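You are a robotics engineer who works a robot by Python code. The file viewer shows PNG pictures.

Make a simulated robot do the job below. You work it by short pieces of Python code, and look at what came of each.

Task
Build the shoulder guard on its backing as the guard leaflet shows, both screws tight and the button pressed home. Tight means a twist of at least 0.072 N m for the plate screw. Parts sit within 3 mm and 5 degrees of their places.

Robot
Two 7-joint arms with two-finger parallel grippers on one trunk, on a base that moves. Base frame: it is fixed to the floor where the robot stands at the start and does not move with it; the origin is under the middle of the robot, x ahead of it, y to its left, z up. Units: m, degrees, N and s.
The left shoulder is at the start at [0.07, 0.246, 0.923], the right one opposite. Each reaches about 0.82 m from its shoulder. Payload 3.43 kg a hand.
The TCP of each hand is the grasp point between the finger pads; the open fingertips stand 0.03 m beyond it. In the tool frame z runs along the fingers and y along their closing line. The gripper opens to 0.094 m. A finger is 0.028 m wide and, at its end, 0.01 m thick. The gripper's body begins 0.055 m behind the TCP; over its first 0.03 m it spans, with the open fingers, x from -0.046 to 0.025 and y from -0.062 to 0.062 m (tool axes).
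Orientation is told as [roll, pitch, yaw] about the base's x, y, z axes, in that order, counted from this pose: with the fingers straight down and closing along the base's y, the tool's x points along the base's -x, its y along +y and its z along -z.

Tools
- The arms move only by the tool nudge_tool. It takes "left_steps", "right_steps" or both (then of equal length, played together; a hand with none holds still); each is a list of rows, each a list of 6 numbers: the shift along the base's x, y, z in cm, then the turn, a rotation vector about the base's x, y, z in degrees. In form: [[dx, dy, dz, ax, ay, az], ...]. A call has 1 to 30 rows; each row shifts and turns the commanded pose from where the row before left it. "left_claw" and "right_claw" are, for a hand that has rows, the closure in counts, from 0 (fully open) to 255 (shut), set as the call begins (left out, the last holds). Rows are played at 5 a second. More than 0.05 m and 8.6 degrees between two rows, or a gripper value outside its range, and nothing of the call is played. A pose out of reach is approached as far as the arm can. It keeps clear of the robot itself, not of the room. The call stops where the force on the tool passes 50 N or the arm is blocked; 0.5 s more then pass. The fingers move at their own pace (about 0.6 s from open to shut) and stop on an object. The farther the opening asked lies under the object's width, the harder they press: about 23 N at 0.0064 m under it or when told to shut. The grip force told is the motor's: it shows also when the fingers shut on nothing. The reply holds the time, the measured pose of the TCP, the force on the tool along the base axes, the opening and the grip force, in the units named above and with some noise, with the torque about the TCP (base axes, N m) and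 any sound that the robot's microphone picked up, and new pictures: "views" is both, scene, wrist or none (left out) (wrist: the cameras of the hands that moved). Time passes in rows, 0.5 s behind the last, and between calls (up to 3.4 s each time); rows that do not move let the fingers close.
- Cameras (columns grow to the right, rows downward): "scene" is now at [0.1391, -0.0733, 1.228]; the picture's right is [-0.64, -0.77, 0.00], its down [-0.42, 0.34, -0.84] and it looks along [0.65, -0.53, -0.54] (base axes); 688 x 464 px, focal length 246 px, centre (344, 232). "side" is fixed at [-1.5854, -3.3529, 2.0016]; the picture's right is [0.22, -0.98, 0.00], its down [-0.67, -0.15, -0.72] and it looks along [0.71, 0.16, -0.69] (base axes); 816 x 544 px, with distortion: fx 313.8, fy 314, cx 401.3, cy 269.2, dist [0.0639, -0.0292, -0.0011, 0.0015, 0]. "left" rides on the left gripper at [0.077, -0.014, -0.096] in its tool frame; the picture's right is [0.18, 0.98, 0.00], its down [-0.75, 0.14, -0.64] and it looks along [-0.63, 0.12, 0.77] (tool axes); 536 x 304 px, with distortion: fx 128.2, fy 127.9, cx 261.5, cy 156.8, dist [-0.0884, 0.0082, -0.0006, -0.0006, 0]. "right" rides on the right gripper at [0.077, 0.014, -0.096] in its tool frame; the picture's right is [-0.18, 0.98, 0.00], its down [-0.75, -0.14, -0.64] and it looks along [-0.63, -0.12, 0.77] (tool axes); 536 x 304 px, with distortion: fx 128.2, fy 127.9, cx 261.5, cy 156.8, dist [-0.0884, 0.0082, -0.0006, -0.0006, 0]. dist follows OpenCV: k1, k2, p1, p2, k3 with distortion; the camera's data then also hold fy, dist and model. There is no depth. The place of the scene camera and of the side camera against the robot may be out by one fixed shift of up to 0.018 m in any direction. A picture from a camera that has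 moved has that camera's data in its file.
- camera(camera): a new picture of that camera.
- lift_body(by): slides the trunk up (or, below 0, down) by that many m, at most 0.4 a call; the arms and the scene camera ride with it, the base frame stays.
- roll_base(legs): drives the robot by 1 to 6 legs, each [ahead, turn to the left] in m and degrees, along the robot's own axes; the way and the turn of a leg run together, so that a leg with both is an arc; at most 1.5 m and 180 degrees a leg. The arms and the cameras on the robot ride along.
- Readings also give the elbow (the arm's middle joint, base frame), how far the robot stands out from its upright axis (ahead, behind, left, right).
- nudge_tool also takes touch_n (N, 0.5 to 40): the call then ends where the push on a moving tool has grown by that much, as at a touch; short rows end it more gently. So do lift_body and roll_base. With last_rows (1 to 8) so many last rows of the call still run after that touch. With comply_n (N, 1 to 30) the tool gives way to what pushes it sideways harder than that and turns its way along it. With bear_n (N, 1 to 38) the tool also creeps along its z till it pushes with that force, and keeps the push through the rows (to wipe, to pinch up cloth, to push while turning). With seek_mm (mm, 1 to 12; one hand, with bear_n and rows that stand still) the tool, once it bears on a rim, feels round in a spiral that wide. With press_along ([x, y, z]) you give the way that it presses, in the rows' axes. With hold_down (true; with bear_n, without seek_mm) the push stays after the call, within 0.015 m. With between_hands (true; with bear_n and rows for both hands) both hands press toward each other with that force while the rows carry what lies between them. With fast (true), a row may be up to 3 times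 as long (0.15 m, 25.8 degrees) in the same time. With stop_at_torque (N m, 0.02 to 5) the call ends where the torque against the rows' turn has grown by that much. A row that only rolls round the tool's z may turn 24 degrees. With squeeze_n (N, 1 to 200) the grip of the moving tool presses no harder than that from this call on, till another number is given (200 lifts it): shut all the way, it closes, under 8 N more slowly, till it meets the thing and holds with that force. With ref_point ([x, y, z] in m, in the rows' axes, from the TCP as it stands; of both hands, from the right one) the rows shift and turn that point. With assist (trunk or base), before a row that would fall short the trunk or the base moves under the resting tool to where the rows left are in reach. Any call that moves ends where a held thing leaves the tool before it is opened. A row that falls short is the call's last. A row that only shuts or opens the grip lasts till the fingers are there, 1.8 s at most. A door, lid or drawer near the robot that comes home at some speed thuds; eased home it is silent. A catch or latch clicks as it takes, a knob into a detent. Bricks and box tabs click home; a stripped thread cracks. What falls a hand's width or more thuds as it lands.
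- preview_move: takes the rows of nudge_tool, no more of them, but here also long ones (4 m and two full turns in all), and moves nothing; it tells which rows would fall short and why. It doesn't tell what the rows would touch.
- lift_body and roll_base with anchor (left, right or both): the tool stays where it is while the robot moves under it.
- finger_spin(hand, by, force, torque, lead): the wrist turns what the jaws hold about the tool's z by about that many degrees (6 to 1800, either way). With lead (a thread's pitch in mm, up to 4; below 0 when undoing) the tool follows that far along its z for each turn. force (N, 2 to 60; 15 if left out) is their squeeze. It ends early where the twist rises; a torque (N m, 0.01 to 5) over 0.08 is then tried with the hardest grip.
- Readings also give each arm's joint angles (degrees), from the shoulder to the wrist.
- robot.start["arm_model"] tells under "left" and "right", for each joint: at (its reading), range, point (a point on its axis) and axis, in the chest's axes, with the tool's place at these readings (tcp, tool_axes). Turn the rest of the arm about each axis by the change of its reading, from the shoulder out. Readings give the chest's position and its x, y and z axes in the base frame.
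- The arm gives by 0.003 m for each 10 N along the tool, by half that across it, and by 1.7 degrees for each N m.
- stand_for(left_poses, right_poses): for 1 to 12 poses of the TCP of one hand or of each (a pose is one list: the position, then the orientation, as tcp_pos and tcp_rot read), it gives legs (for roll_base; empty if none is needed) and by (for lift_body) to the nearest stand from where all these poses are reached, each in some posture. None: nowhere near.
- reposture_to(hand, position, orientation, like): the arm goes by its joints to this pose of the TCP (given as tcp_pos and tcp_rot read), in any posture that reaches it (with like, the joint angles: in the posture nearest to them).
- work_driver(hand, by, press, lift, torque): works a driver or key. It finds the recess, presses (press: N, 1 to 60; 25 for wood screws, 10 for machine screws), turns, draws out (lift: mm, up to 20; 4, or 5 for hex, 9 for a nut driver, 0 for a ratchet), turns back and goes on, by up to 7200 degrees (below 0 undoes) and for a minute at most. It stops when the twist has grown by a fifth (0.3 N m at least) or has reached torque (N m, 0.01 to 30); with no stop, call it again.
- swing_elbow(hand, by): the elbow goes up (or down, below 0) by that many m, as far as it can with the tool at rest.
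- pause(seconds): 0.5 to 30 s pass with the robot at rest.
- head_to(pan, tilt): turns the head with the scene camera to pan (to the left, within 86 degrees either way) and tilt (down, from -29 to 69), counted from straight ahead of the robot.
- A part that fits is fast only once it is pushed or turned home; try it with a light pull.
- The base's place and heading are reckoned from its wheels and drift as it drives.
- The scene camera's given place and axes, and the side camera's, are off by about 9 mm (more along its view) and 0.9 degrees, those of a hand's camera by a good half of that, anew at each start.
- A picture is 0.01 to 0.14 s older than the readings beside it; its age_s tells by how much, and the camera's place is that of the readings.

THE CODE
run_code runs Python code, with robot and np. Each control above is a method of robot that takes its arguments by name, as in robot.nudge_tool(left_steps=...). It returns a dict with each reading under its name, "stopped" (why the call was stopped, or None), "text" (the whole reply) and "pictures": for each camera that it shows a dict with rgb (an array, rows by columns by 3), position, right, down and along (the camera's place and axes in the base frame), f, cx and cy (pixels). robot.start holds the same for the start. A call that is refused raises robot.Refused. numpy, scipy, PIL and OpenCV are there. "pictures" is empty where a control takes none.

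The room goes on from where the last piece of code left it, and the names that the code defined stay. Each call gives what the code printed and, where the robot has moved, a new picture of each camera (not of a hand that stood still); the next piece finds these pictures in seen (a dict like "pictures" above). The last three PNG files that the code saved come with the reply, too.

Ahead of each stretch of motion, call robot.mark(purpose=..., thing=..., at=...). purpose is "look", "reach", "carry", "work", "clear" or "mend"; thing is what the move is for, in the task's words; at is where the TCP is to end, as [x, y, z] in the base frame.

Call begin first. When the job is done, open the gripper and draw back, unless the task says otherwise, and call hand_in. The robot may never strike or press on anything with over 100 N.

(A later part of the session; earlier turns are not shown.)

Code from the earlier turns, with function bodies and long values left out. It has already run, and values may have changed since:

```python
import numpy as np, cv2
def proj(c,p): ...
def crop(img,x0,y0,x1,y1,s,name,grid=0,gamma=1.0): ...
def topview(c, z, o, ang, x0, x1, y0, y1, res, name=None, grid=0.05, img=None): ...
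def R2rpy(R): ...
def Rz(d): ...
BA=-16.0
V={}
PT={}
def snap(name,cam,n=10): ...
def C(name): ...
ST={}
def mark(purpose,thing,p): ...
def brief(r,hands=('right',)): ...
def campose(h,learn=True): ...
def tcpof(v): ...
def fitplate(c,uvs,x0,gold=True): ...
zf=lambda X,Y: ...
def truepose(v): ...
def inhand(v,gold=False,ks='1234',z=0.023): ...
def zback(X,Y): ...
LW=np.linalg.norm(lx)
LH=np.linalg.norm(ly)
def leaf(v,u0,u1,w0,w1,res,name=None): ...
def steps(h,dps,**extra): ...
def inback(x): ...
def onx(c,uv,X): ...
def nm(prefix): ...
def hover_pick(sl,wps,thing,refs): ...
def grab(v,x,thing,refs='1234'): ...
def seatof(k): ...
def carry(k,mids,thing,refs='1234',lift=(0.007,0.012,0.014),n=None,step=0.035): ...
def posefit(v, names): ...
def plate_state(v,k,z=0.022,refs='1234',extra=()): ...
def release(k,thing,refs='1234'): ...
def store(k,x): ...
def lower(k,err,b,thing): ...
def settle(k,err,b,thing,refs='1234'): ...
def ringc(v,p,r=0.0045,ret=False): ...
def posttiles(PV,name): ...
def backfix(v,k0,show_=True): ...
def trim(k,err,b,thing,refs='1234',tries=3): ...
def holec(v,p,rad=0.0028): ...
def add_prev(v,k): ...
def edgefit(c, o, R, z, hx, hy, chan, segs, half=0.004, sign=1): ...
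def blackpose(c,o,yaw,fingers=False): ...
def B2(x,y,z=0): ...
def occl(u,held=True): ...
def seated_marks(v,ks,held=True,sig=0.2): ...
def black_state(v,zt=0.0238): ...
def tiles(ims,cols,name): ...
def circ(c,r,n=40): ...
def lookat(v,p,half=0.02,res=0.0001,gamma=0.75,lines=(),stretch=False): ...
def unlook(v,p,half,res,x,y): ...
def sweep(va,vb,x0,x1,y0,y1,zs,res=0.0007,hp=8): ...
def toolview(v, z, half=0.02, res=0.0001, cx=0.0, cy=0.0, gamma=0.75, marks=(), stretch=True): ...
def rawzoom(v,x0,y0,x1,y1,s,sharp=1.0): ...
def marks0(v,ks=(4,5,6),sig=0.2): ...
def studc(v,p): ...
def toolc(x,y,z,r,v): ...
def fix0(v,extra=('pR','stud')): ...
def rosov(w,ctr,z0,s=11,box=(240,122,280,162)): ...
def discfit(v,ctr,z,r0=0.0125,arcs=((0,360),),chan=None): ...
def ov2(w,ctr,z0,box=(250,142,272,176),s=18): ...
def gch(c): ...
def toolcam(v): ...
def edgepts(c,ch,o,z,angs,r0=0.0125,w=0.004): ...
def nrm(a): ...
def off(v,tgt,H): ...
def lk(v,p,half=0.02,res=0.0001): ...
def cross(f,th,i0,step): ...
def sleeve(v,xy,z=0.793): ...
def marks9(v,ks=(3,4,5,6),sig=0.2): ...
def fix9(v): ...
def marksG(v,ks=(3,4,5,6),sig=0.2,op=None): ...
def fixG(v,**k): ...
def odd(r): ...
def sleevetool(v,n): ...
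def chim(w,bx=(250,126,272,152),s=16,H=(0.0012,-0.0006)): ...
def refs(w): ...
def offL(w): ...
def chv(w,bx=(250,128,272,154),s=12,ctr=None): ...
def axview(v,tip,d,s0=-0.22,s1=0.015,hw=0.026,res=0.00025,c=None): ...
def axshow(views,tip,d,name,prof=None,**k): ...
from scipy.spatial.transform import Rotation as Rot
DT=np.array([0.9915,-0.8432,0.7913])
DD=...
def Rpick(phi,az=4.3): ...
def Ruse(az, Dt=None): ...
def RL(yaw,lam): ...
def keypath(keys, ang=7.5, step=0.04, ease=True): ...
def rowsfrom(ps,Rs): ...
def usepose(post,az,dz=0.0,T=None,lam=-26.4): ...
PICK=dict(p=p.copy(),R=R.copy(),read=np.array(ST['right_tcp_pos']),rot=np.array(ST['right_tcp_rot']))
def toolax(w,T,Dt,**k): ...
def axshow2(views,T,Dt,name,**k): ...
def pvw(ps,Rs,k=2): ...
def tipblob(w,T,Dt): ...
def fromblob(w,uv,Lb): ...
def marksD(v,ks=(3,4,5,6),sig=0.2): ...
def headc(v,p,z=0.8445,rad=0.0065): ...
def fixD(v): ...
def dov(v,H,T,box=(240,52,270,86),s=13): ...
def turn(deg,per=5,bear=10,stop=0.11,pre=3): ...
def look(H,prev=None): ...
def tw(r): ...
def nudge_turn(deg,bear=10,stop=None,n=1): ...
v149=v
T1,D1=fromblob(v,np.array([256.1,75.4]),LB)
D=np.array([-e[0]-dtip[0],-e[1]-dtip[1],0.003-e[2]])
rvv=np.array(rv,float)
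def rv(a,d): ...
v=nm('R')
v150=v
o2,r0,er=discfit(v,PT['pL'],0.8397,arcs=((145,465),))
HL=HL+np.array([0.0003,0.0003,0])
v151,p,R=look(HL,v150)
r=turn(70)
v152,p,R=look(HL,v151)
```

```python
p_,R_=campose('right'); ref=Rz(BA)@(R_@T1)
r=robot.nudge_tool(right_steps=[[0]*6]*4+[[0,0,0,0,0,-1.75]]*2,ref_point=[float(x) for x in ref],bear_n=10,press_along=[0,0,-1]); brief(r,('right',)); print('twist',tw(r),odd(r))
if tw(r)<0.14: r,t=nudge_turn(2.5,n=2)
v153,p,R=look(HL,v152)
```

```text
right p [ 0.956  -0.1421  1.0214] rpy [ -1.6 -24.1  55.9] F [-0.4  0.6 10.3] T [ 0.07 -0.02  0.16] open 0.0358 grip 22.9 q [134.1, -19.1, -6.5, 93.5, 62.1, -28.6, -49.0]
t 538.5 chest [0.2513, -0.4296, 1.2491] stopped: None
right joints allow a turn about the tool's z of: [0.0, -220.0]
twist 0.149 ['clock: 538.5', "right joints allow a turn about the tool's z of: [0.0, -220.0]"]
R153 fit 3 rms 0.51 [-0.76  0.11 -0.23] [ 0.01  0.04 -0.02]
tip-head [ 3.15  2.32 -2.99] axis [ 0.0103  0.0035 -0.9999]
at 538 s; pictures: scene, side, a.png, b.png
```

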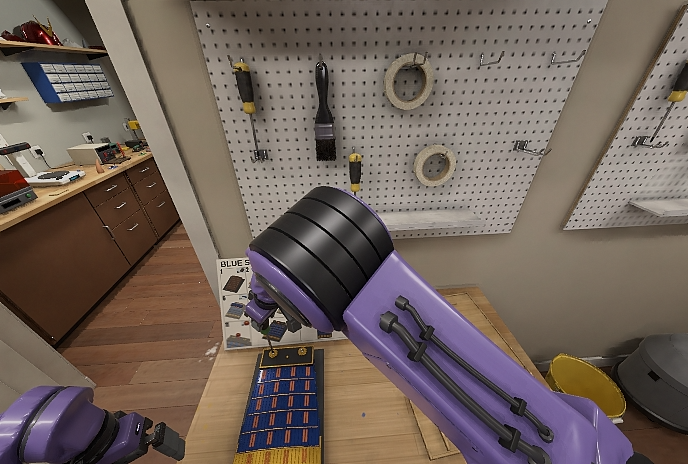

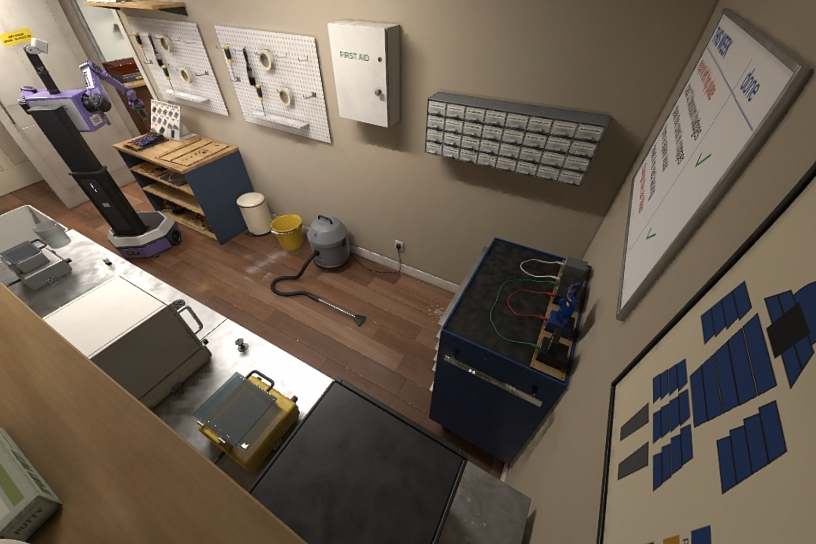

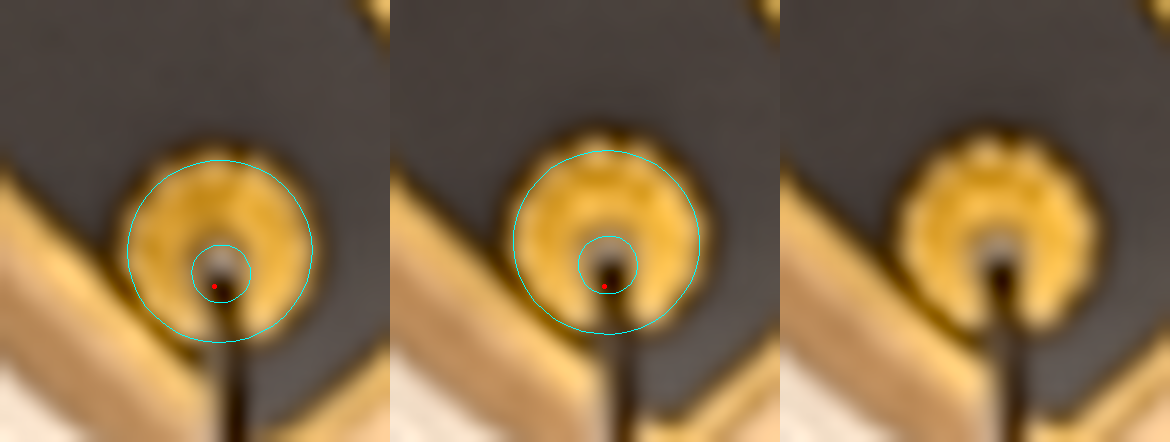

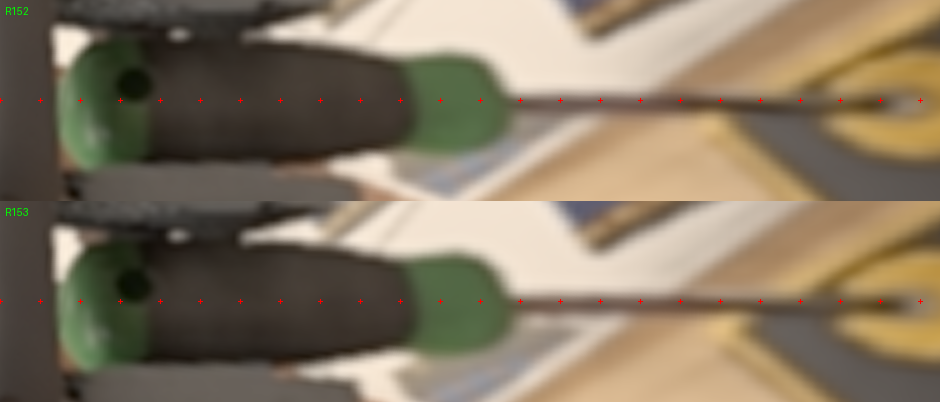

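```python
mark('clear','second screw',np.r_[p[:2],p[2]+0.014])
r=steps('right',[[0,0,0.003],[0,0,0.004],[0,0,0.006],[0,0,0.007]])
v=nm('R'); snap(v,'right',20); p,R=campose('right'); v154=v; rpy=R2rpy(R); print(rpy)
tiles([rawzoom(v,240,52,270,86,13,sharp=0.6)],1,'a.png'); axshow2([v],T1,D1,'b.png',hw=0.025)
pD=np.array([0.8165,-0.8553,0.860])
keysF=[[*p,rpy[2],-23.6],[0.952,-0.25,1.048,50,-23],[0.935,-0.50,1.045,15,-17],[0.92,-0.66,1.035,-30,-8],[0.87,-0.80,0.995,-120,28],[0.825,-0.85,0.92,-170,56],[*pD,-175.9,60]]
ps,Rs,Q=keypath(keysF,ang=8.3,step=0.045); print(len(ps)-1,'tipmin',round(min((a+R_@T1)[2] for a,R_ in zip(ps[:-5],Rs)),3),np.round(ps[-1]+Rs[-1]@T1,3))
print(pvw(ps+[pD-[0,0,0.045]],Rs+[Rs[-1]]))
```

```text
right p [ 0.9592 -0.1415  1.0349] rpy [ -1.3 -23.8  55.3] F [-0.4 -0.5 -1.2] T [-0.03  0.01 -0.01] open 0.0358 grip 22.7 q [136.7, -16.3, -4.0, 93.9, 53.0, -28.2, -42.1]
t 540.0 chest [0.2536, -0.4315, 1.2482] stopped: None
right joints allow a turn about the tool's z of: [10.0, -220.0]
  cam-tcp [ 0.9581 -0.1429  1.0358] [ -1.41 -23.66  55.4 ]
[ -1.4131 -23.6553  55.3981]
36 tipmin 0.858 [ 0.991 -0.845  0.827]
every row is in reach
at 540 s; pictures: scene, right, side, a.png, b.png
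```

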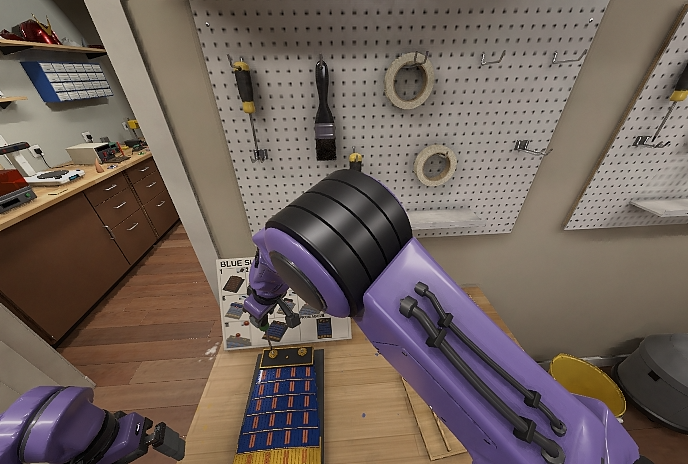

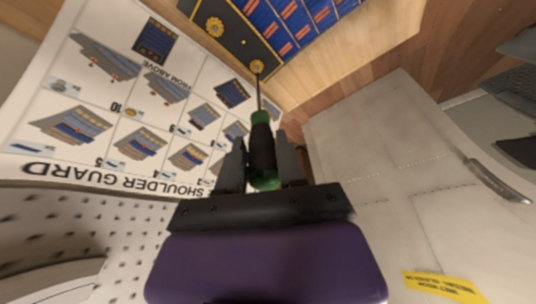

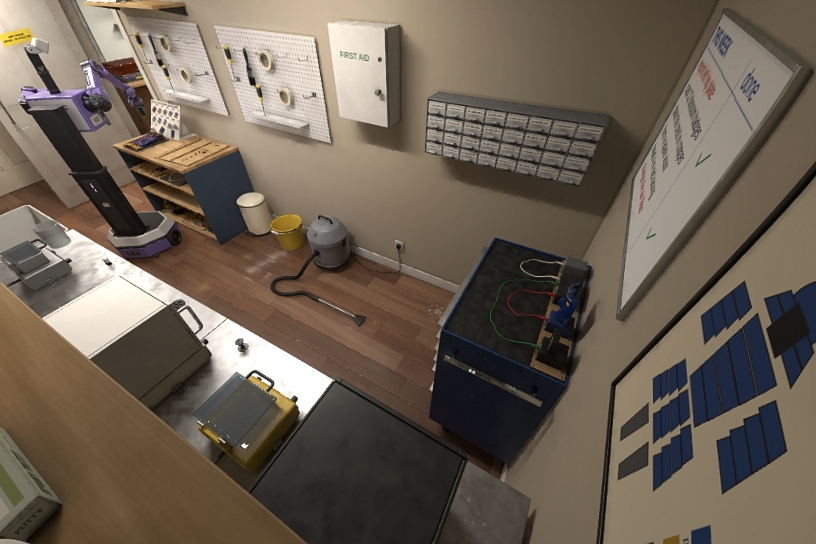

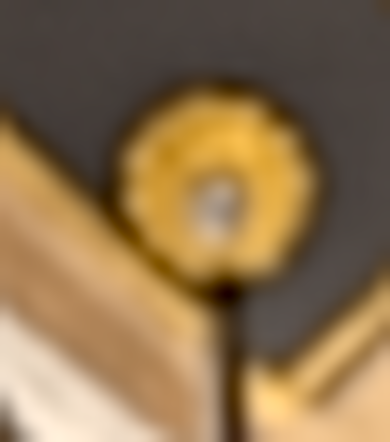

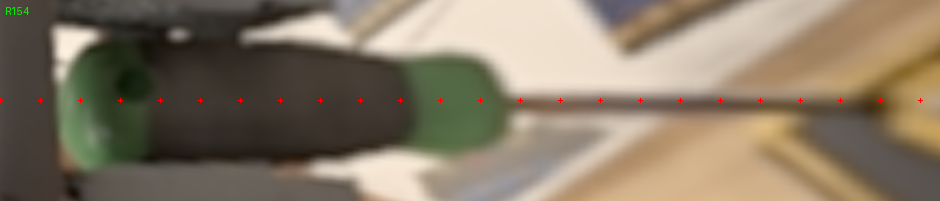

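```python
import inspect
print(len(ps), ps[0], ps[-1])
print(pvw(ps,Rs))
print(keysF)
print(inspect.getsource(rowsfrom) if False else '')
rows=rowsfrom(ps,Rs)
print(np.round(np.array(rows),2))
print(ST)
```

```text
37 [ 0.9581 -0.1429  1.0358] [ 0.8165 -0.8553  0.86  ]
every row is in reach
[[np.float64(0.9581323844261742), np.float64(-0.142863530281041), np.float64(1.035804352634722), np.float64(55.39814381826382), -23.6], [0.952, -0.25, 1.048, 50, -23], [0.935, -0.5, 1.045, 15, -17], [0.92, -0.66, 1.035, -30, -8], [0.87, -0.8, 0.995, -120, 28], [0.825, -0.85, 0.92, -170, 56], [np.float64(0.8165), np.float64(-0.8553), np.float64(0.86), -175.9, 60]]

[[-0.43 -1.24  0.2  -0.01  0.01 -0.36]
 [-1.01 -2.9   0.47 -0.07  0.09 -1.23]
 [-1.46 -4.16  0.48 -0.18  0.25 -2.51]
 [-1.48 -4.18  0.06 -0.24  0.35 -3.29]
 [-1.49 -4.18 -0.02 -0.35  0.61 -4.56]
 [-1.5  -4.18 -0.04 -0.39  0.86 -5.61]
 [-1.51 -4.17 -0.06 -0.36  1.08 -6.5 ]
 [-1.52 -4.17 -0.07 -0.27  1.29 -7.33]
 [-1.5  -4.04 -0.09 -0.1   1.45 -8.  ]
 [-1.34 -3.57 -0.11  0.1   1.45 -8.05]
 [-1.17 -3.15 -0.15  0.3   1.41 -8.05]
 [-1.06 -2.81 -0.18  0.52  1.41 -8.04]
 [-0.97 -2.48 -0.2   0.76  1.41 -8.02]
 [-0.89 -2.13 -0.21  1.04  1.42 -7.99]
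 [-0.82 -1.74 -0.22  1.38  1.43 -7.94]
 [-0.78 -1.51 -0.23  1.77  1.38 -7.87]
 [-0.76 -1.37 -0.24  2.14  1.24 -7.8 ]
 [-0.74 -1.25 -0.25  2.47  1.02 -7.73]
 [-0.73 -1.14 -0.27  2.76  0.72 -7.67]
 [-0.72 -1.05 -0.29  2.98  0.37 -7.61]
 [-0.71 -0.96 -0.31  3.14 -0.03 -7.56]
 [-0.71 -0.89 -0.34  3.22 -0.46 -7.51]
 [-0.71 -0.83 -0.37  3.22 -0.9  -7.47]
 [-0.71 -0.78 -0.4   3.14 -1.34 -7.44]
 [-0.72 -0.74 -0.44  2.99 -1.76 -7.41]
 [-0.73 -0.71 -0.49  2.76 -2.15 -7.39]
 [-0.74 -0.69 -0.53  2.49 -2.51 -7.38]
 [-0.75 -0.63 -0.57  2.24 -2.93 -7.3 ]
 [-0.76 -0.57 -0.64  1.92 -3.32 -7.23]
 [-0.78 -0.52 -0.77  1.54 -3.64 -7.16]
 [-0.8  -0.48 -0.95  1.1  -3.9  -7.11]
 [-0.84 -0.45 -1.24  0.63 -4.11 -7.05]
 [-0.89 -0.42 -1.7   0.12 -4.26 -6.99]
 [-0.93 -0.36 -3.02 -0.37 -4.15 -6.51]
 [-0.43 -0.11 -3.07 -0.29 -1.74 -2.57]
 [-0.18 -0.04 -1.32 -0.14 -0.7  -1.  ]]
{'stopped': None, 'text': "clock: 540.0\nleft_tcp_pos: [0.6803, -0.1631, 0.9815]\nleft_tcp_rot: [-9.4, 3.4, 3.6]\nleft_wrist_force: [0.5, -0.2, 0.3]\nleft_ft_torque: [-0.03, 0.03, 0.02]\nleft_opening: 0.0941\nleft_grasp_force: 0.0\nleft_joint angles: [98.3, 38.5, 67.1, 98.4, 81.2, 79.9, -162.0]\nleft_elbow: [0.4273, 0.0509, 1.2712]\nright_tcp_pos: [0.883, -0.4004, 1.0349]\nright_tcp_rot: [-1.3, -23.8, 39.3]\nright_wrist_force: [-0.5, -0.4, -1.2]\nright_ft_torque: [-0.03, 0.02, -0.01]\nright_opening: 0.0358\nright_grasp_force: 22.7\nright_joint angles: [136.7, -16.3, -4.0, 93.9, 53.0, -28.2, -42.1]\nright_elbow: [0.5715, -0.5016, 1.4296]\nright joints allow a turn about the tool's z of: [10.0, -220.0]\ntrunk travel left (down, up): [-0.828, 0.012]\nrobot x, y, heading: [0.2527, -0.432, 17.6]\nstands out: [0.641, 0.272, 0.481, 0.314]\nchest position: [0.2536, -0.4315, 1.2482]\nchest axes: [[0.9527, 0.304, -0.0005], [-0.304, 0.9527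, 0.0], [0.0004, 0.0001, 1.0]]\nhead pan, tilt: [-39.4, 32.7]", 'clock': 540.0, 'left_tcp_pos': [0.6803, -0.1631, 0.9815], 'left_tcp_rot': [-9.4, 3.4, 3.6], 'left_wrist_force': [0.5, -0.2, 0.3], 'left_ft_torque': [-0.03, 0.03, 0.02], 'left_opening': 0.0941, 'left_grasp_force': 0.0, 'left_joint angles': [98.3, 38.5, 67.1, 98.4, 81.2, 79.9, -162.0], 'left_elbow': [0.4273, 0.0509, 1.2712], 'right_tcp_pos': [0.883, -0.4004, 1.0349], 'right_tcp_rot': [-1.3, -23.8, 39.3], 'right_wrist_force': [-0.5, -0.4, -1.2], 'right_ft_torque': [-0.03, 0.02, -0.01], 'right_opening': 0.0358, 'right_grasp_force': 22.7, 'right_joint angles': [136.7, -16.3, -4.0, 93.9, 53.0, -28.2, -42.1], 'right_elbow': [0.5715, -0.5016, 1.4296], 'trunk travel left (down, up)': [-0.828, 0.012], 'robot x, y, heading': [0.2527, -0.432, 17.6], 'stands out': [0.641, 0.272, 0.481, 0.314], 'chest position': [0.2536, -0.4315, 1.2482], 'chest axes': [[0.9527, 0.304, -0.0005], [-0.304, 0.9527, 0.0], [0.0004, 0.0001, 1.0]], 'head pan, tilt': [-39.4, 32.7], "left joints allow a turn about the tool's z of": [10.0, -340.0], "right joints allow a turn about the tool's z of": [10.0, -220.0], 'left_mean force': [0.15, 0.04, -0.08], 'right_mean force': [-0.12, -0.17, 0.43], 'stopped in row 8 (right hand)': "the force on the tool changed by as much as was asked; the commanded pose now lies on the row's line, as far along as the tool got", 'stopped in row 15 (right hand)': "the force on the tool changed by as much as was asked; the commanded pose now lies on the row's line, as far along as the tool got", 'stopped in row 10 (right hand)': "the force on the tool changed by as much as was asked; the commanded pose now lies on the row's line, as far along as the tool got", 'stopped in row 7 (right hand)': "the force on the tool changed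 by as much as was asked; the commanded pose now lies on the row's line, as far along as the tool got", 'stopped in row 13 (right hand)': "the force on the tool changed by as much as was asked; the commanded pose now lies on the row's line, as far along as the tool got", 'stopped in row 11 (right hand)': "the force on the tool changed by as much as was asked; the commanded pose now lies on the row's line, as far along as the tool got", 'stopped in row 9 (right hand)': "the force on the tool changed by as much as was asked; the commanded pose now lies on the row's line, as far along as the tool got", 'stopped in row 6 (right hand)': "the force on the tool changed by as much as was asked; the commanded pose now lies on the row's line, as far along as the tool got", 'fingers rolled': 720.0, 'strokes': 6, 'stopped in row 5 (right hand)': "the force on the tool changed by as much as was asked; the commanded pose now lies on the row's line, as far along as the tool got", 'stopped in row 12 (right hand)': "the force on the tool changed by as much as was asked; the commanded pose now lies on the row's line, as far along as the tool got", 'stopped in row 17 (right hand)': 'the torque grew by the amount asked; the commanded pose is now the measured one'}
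at 540 s; pictures: scene, side
```

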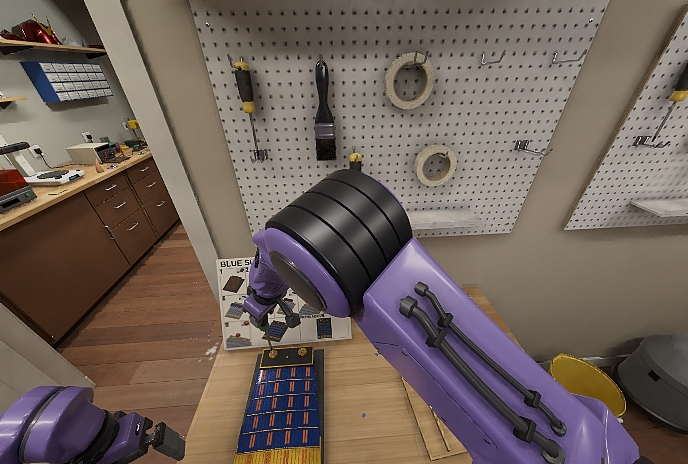

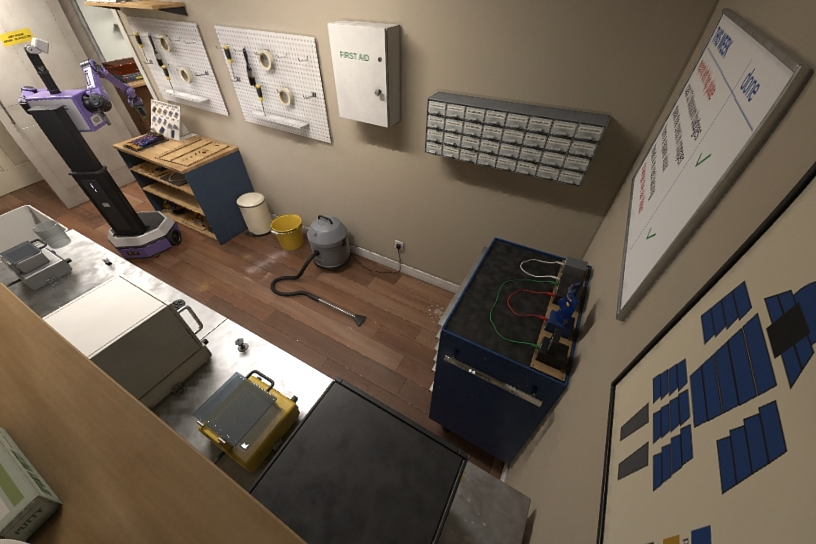

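```python
from scipy.spatial.transform import Rotation as Rot
print('T1',T1,'D1',D1,'DT',DT,'DD',DD)
print('PICK',PICK)
for lean in (60,62,63.5):
    R_=RL(-175.9,lean)
    print(lean,'tip rel',np.round(R_@T1,4),'dir',np.round(R_@D1,4), 'incl',np.degrees(np.arcsin((R_@D1)[2])))
print(np.degrees(np.arcsin(DD[2])))
print(np.round(Rs[0],3))
print(campose('right'))
```

```text
T1 [0.0592 0.0018 0.1677] D1 [0.4009 0.0184 0.9159] DT [ 0.9915 -0.8432  0.7913] DD [ 0.9952  0.0748 -0.0628]
PICK {'p': array([ 0.8174, -0.8553,  0.8157]), 'R': array([[ 0.5036,  0.0701,  0.8611],
       [ 0.0335, -0.9975,  0.0617],
       [ 0.8633, -0.0022, -0.5047]]), 'read': array([ 0.5501, -1.0462,  0.8164]), 'rot': array([ -0.3,  59.8, 167.7])}
60 tip rel [ 0.1745  0.0107 -0.0325] dir [ 0.9924  0.0527 -0.1108] incl -6.359451511005633
62 tip rel [ 0.1755  0.0107 -0.0264] dir [ 0.9957  0.053  -0.076 ] incl -4.359791457847246
63.5 tip rel [ 0.1762  0.0108 -0.0218] dir [ 0.9973  0.0531 -0.0499] incl -2.8600451875464916
-3.5999999999999996
[[-0.52  -0.823  0.227]
 [-0.754  0.568  0.33 ]
 [-0.4    0.    -0.916]]
(array([ 0.9581, -0.1429,  1.0358]), array([[-0.5202, -0.8172,  0.2481],
       [-0.754 ,  0.5758,  0.3162],
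       [-0.4012, -0.0226, -0.9157]]))
at 540 s; pictures: none, as the robot has not moved
```

```python
p0_,Rc_=campose('right')
E_=Rot.from_matrix(Rs[0].T@Rc_).as_rotvec(); print(np.degrees(E_))
n_=len(Rs)
Rs2=[Rs[i]@Rot.from_rotvec(E_*max(0,1-i/14.0)).as_matrix() for i in range(n_)]
rows=rowsfrom(ps,Rs2)
print(np.abs(np.linalg.norm(np.array(rows)[:,3:],axis=1)).max())
print(pvw(ps,Rs2))
mark('carry','screwdriver back to its place in the tray',[0.8174,-0.8553,0.8157])
rows=[list(map(float,r_)) for r_ in rows]
r=robot.nudge_tool(right_steps=rows[:18]); ST.update({k:v_ for k,v_ in r.items() if k!='pictures'}); print(r['stopped'],odd(r))
if r['stopped'] is None:
    r=robot.nudge_tool(right_steps=rows[18:]); ST.update({k:v_ for k,v_ in r.items() if k!='pictures'}); print(r['stopped'],odd(r))
brief(r,('right',))
print(campose('right'))
```

```text
[ 1.4131 -0.0553  0.0007]
8.182397788083673
every row is in reach
None ['clock: 544.2', "right joints allow a turn about the tool's z of: [170.0, -220.0]"]
None ['clock: 548.3', "right joints allow a turn about the tool's z of: [130.0, -220.0]"]
right p [ 0.8162 -0.8562  0.8594] rpy [  -0.4   59.6 -176.5] F [-0.6 -0.6 -0.4] T [-0.03 -0.01 -0.02] open 0.0358 grip 23.3 q [151.7, 81.3, -84.5, 93.5, 143.3, -92.8, 43.9]
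t 548.3 chest [0.2539, -0.431, 1.2499] stopped: None
right joints allow a turn about the tool's z of: [130.0, -220.0]
(array([ 0.8168, -0.8559,  0.8589]), array([[ 0.5047,  0.0685,  0.8606],
       [ 0.0331, -0.9976,  0.0601],
       [ 0.8626, -0.0018, -0.5058]]))
at 548 s; pictures: scene, right, side
```

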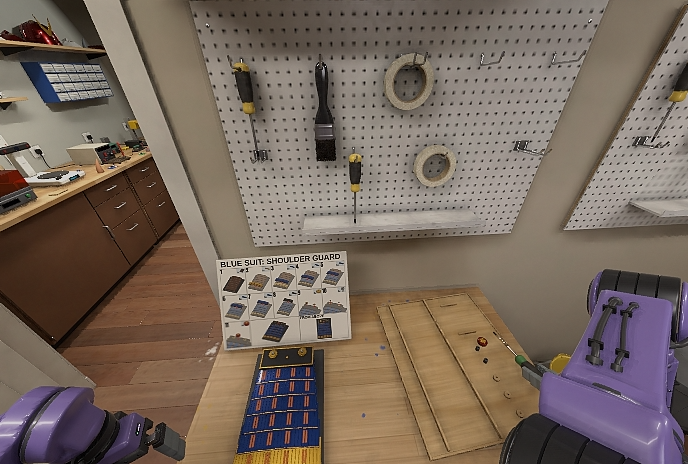

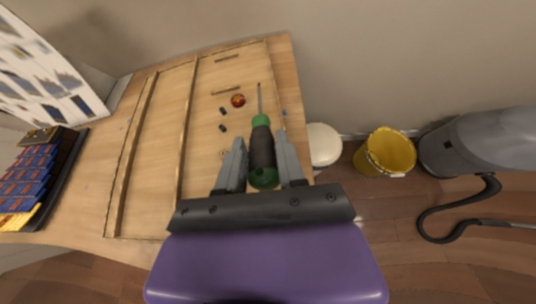

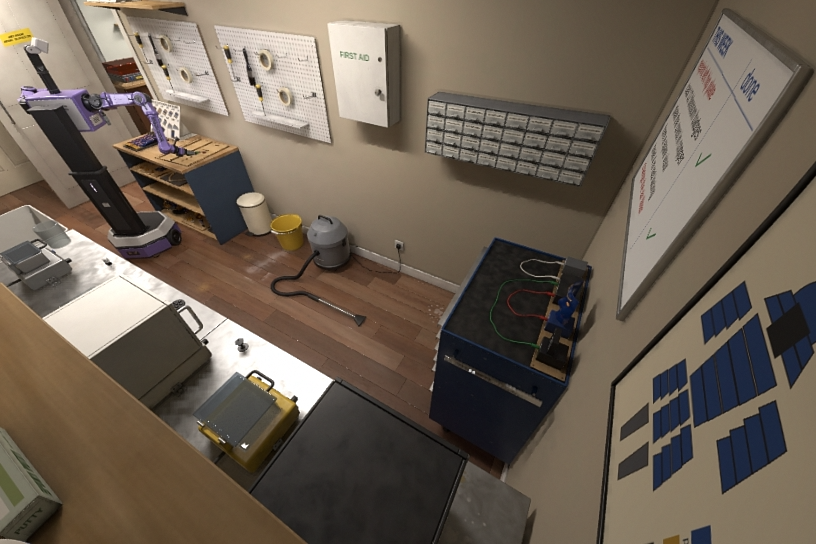

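```python
v=nm('R'); snap(v,'right',4); vA=v; print(v)
import inspect
try:
    axshow2([v],T1,D1,'a.png')
except Exception as e: print(e)
crop(V[v],190,60,330,200,6,'b.png')
vs=nm('S'); snap(vs,'scene',3); crop(V[vs],450,300,580,420,7,'c.png')
p_,R_=campose('right'); tip=p_+R_@T1; print(tip, proj(C(vs),tip), proj(C(v),tip))
```

```text
R155
[ 0.9911 -0.8457  0.8253] [493.1845 327.3358] [255.9735  73.5349]
at 548 s; pictures: a.png, b.png, c.png
```

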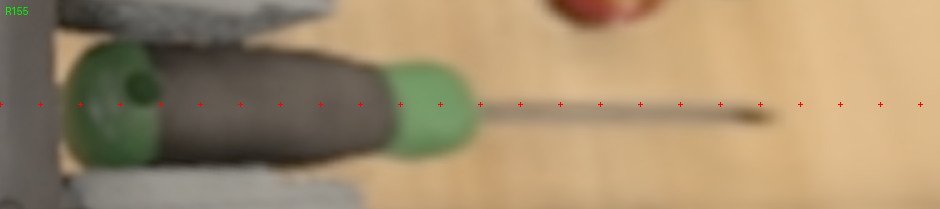

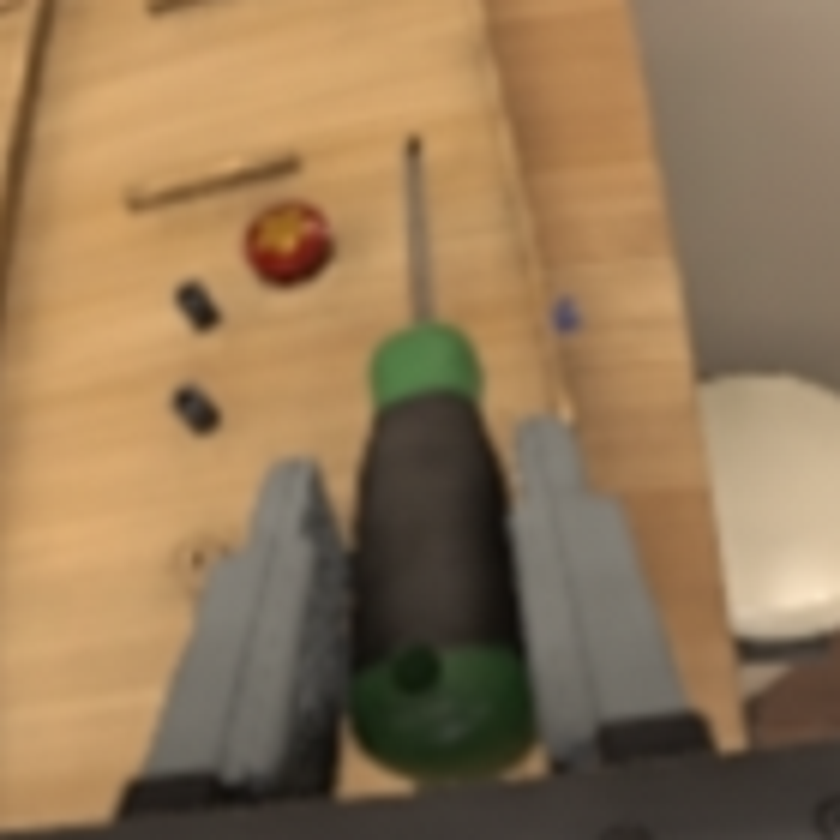

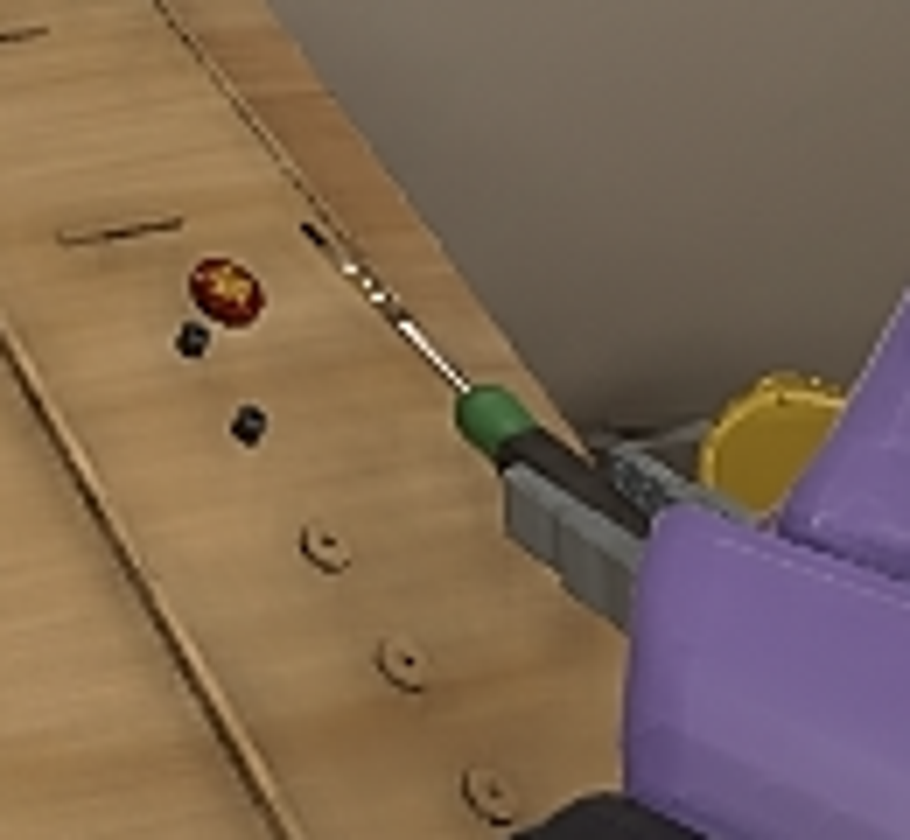

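```python
r=steps('right',[[0.0002,0.0001,-0.005]]*3+[[0,0,-0.005]]*4+[[0,0,-0.002]]*5,touch_n=3)
brief(r,('right',)); print(odd(r)); print(campose('right')[0])
v=nm('R'); snap(v,'right',3); print(v)
axshow([v],DT,DD,'a.png')
crop(V[v],190,60,330,200,6,'b.png')
```

```text
right p [ 0.8166 -0.8544  0.818 ] rpy [  -0.4   59.7 -176.5] F [-0.9 -0.9 -0.7] T [-0.03  0.    0.01] open 0.0354 grip 22.6 q [152.3, 89.3, -81.6, 85.4, 141.0, -88.8, 41.0]
t 551.5 chest [0.2539, -0.4309, 1.2498] stopped: stopped in row 12 (right hand): the force on the tool changed by as much as was asked; the commanded pose now lies on the row's line, as far along as the tool got
right joints allow a turn about the tool's z of: [130.0, -210.0]
stopped in row 12 (right hand): the force on the tool changed by as much as was asked; the commanded pose now lies on the row's line, as far along as the tool got
  cam-tcp [ 0.8165 -0.8565  0.8159] [  -0.47   59.69 -176.42]
right p [ 0.8166 -0.8544  0.818 ] rpy [  -0.4   59.7 -176.5] F [-0.9 -0.9 -0.7] T [-0.03  0.    0.01] open 0.0354 grip 22.6 q [152.3, 89.3, -81.6, 85.4, 141.0, -88.8, 41.0]
t 551.5 chest [0.2539, -0.4309, 1.2498] stopped: stopped in row 12 (right hand): the force on the tool changed by as much as was asked; the commanded pose now lies on the row's line, as far along as the tool got
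right joints allow a turn about the tool's z of: [130.0, -210.0]
stopped in row 12 (right hand): the force on the tool changed by as much as was asked; the commanded pose now lies on the row's line, as far along as the tool got
['clock: 551.5', "right joints allow a turn about the tool's z of: [130.0, -210.0]", "stopped in row 12 (right hand): the force on the tool changed by as much as was asked; the commanded pose now lies on the row's line, as far along as the tool got"]
[ 0.8165 -0.8565  0.8159]
R157
at 552 s; pictures: scene, right, side, a.png, b.png
```

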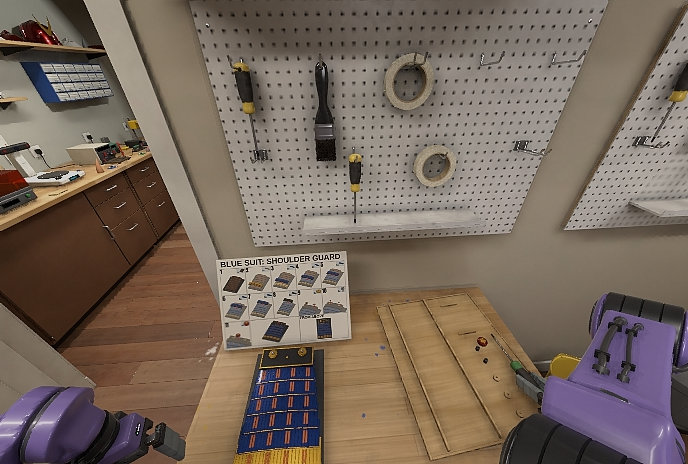

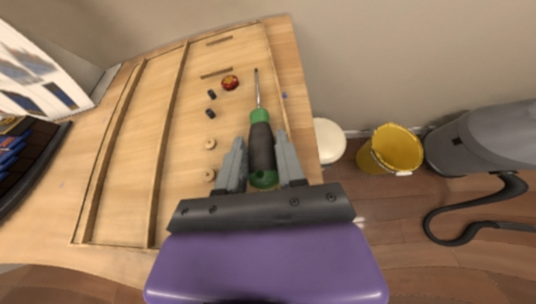

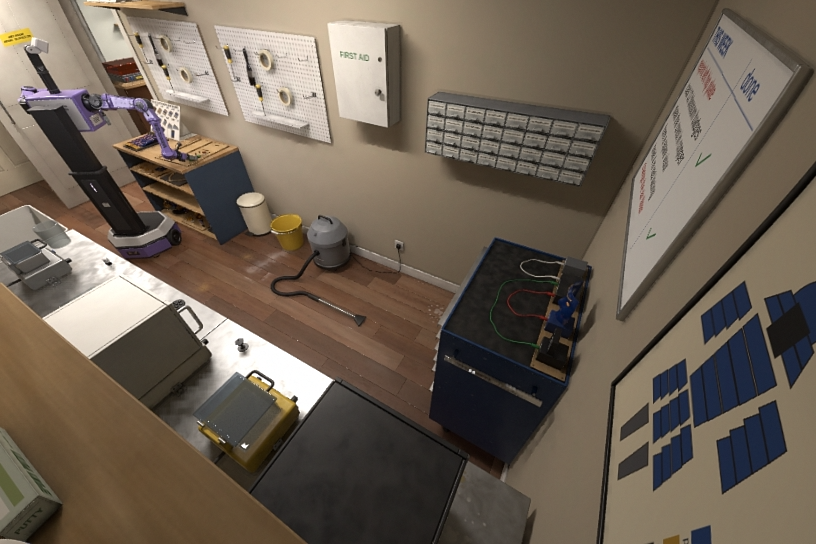

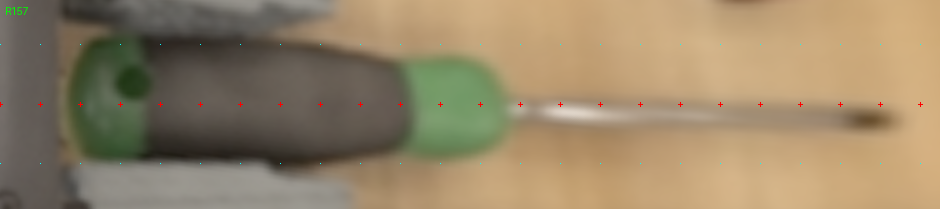

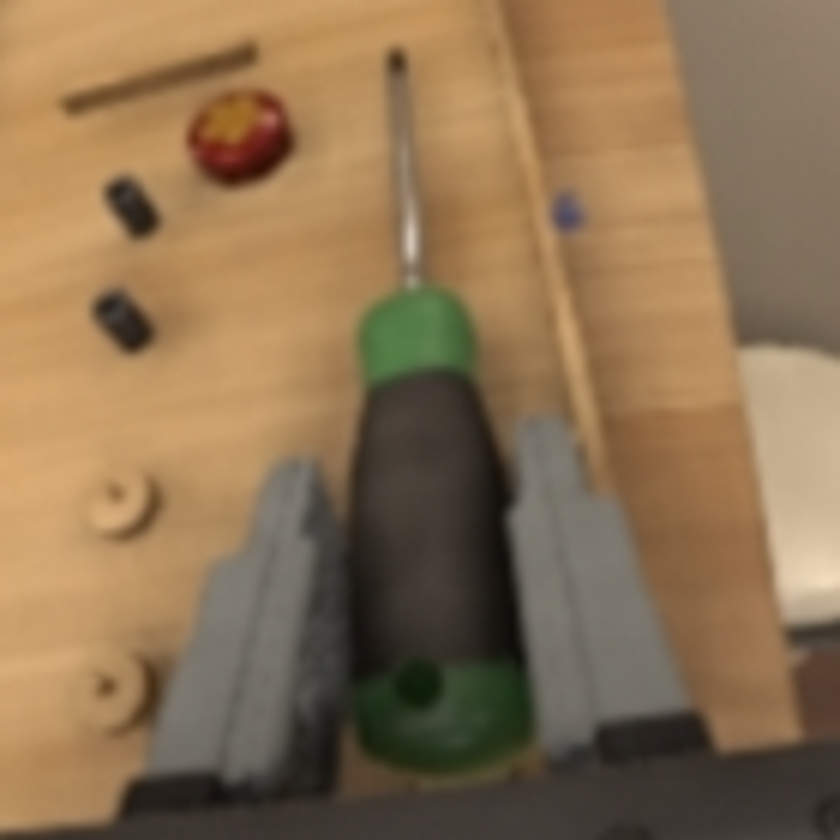

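```python
mark('clear','screwdriver',[0.8165,-0.8555,0.866])
r=steps('right',[[0,0,0]]*3+[[0,0,0.003],[0,0,0.007],[0,0,0.012],[0,0,0.014],[0,0,0.014]],claw_w=0.043)
print(odd(r))
v=nm('R'); snap(v,'right',4); print(v); vB=v
axshow([v],DT,DD,'a.png')
crop(V[v],190,60,330,200,6,'b.png')
```

```text
right p [ 0.8178 -0.8554  0.8664] rpy [  -0.3   59.6 -176.4] F [0.4 0.6 0. ] T [0.01 0.04 0.02] open 0.0429 grip 0.0 q [150.2, 80.0, -83.6, 94.6, 143.9, -93.4, 44.5]
t 553.9 chest [0.2539, -0.4309, 1.2499] stopped: None
right joints allow a turn about the tool's z of: [130.0, -220.0]
  cam-tcp [ 0.8181 -0.8572  0.865 ] [  -0.19   59.66 -176.33]
['clock: 553.9', "right joints allow a turn about the tool's z of: [130.0, -220.0]"]
R158
at 554 s; pictures: scene, right, side, a.png, b.png
```

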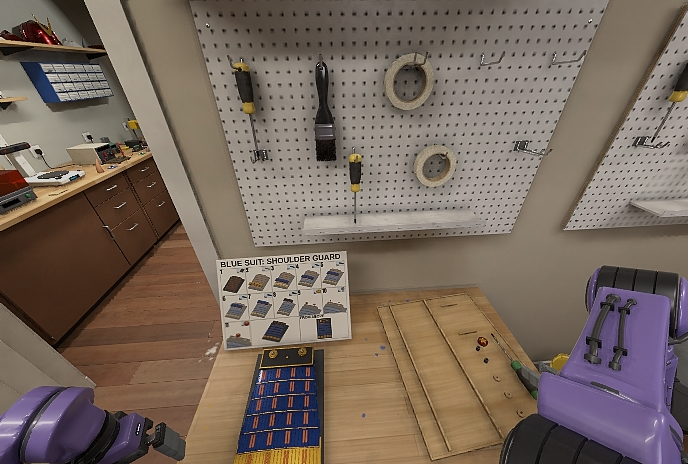

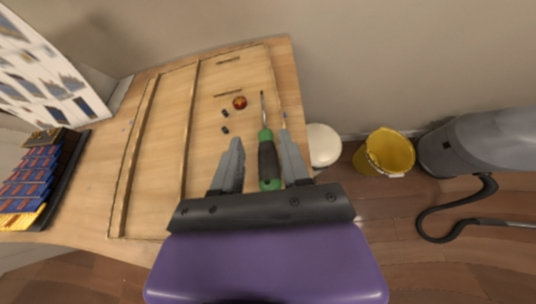

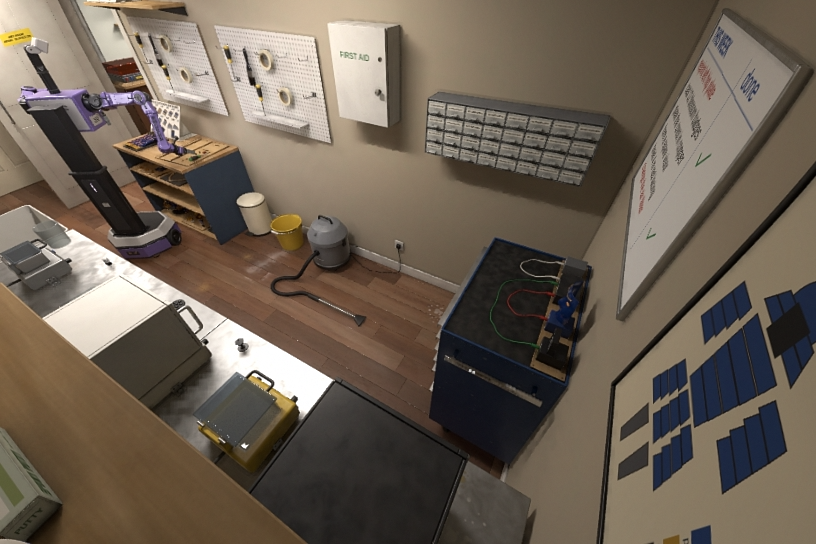

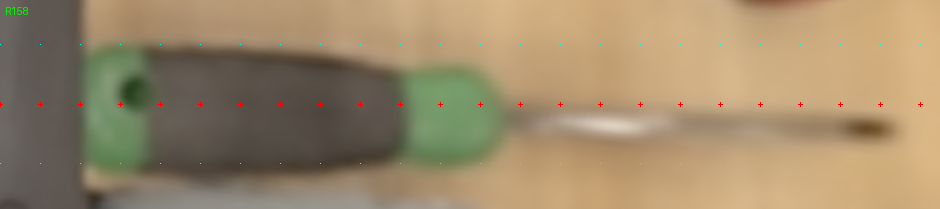

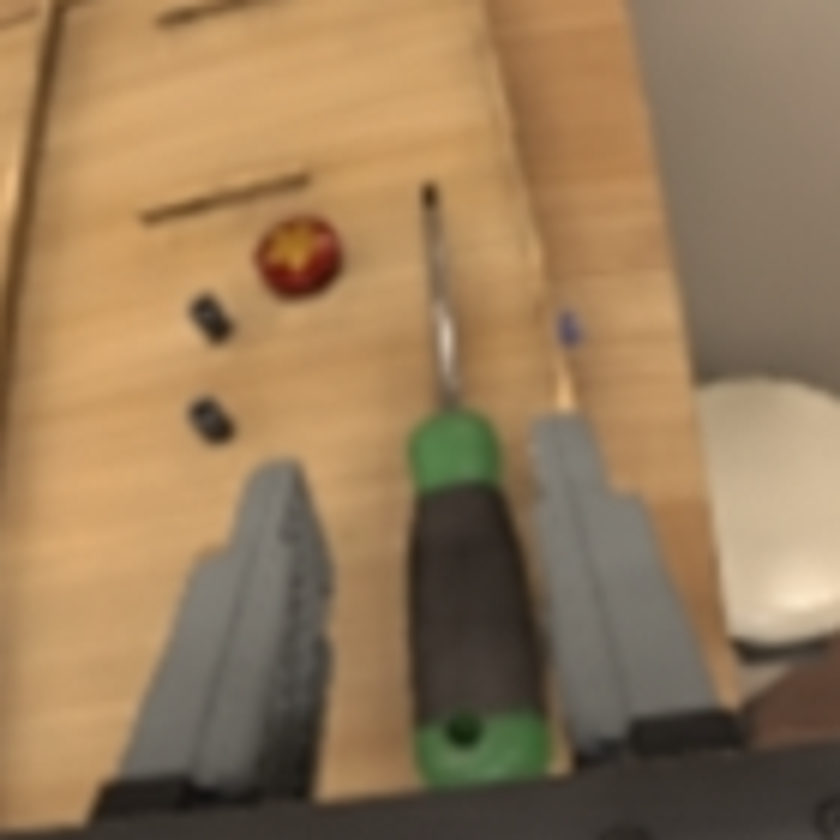

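```python
import inspect
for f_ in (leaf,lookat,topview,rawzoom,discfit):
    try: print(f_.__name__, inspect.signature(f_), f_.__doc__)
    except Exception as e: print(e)
print([k for k in V.keys()][-80:])
leaf('R127',0,LW,0,LH,0.0005,'a.png')
leaf('R132',0,LW,0,LH,0.0005,'b.png')
leaf('R111',0,LW,0,LH,0.0005,'c.png')
```

```text
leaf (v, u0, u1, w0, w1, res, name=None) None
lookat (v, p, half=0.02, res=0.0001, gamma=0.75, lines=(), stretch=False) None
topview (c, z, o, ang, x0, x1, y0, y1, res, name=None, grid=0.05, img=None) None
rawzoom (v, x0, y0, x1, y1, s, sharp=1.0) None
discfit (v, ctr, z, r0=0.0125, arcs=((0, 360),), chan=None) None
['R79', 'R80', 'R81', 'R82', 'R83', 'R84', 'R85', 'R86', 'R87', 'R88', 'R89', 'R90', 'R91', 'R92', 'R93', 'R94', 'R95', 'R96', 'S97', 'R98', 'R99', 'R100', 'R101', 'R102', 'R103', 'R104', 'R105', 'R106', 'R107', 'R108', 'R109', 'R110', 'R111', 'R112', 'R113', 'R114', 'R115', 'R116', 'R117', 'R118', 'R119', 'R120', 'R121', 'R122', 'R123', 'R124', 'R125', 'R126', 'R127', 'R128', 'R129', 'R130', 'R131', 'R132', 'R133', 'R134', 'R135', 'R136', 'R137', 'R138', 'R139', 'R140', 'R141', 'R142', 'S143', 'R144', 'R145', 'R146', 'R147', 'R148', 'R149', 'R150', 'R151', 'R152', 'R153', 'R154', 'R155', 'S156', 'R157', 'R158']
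at 554 s; pictures: a.png, b.png, c.png
```

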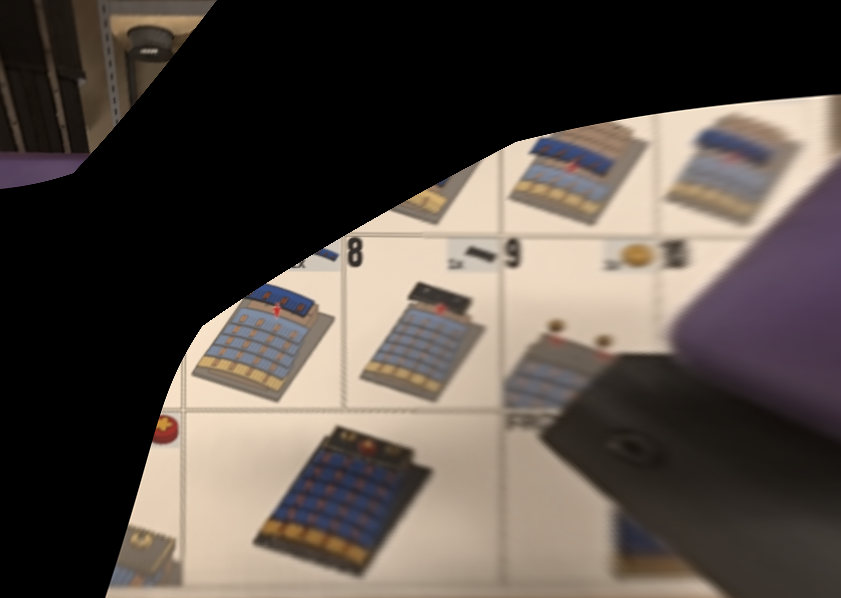

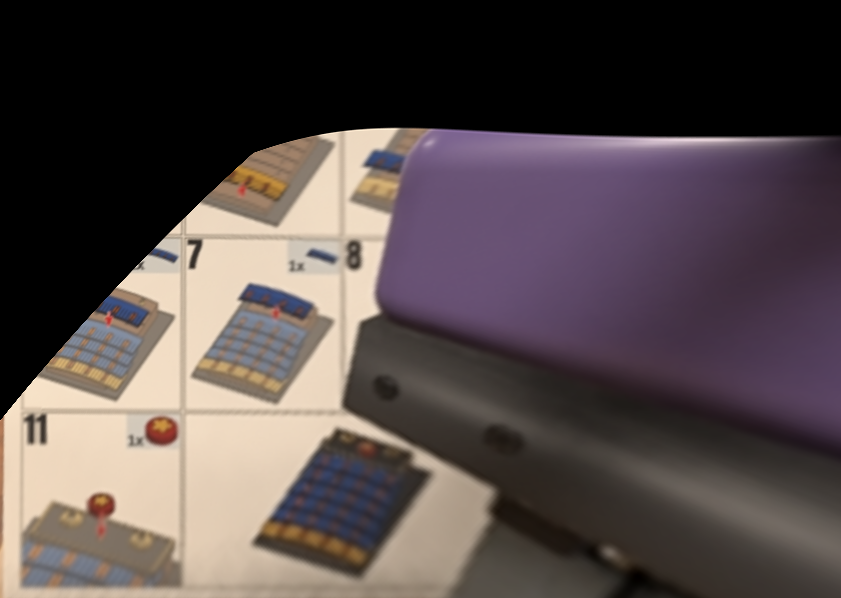

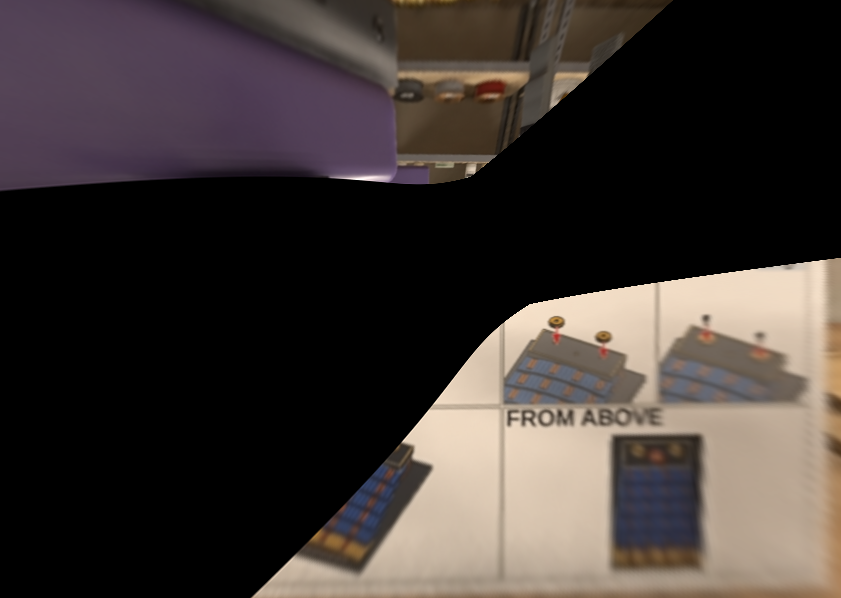

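```python
from PIL import Image
ims=[]
cands=[]
for k in V.keys():
    if not k.startswith('R'): continue
    try:
        leaf(k,0.005,0.095,0.005,0.095,0.001,'t.png')
        im=np.array(Image.open('t.png').convert('RGB')).astype(float)
        lum=im.mean(2); 
        cands.append((k,float((lum>140).mean()),float(np.abs(np.diff(lum,axis=1)).mean())))
    except Exception as e: pass
cands=[c for c in cands if c[1]>0.3]
cands.sort(key=lambda c:-c[2]); print(cands[:15])
for k,_,_ in cands[:6]:
    leaf(k,0.005,0.095,0.005,0.095,0.0002,'t.png'); ims.append(Image.open('t.png').convert('RGB').copy())
W=ims[0].size[0]; H=ims[0].size[1]
o=Image.new('RGB',(W*3,H*2))
for i,im in enumerate(ims): o.paste(im,((i%3)*W,(i//3)*H))
o.save('a.png')
import os; os.remove('t.png')
```

```text
[('R128', 0.4016049382716049, 5.085559717020391), ('R132', 0.6311111111111111, 4.814898044111527), ('R69', 0.46814814814814815, 3.8484810653349983), ('R73', 0.4674074074074074, 3.7761548064918853), ('R70', 0.43419753086419755, 3.6822305451518935), ('R89', 0.5597530864197531, 3.6413233458177277), ('R90', 0.562962962962963, 3.6029130253849355), ('R91', 0.5585185185185185, 3.5903454015813567), ('R66', 0.5569135802469136, 3.5784852267998333), ('R88', 0.5533333333333333, 3.5660840615896796), ('R87', 0.5823456790123457, 3.5419891801914276), ('R67', 0.5522222222222222, 3.5300457761131914), ('R76', 0.6153086419753087, 3.4756138160632544), ('R85', 0.6304938271604938, 3.437744486059093), ('R86', 0.6317283950617284, 3.4052850603412406)]
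at 554 s; pictures: a.png
```

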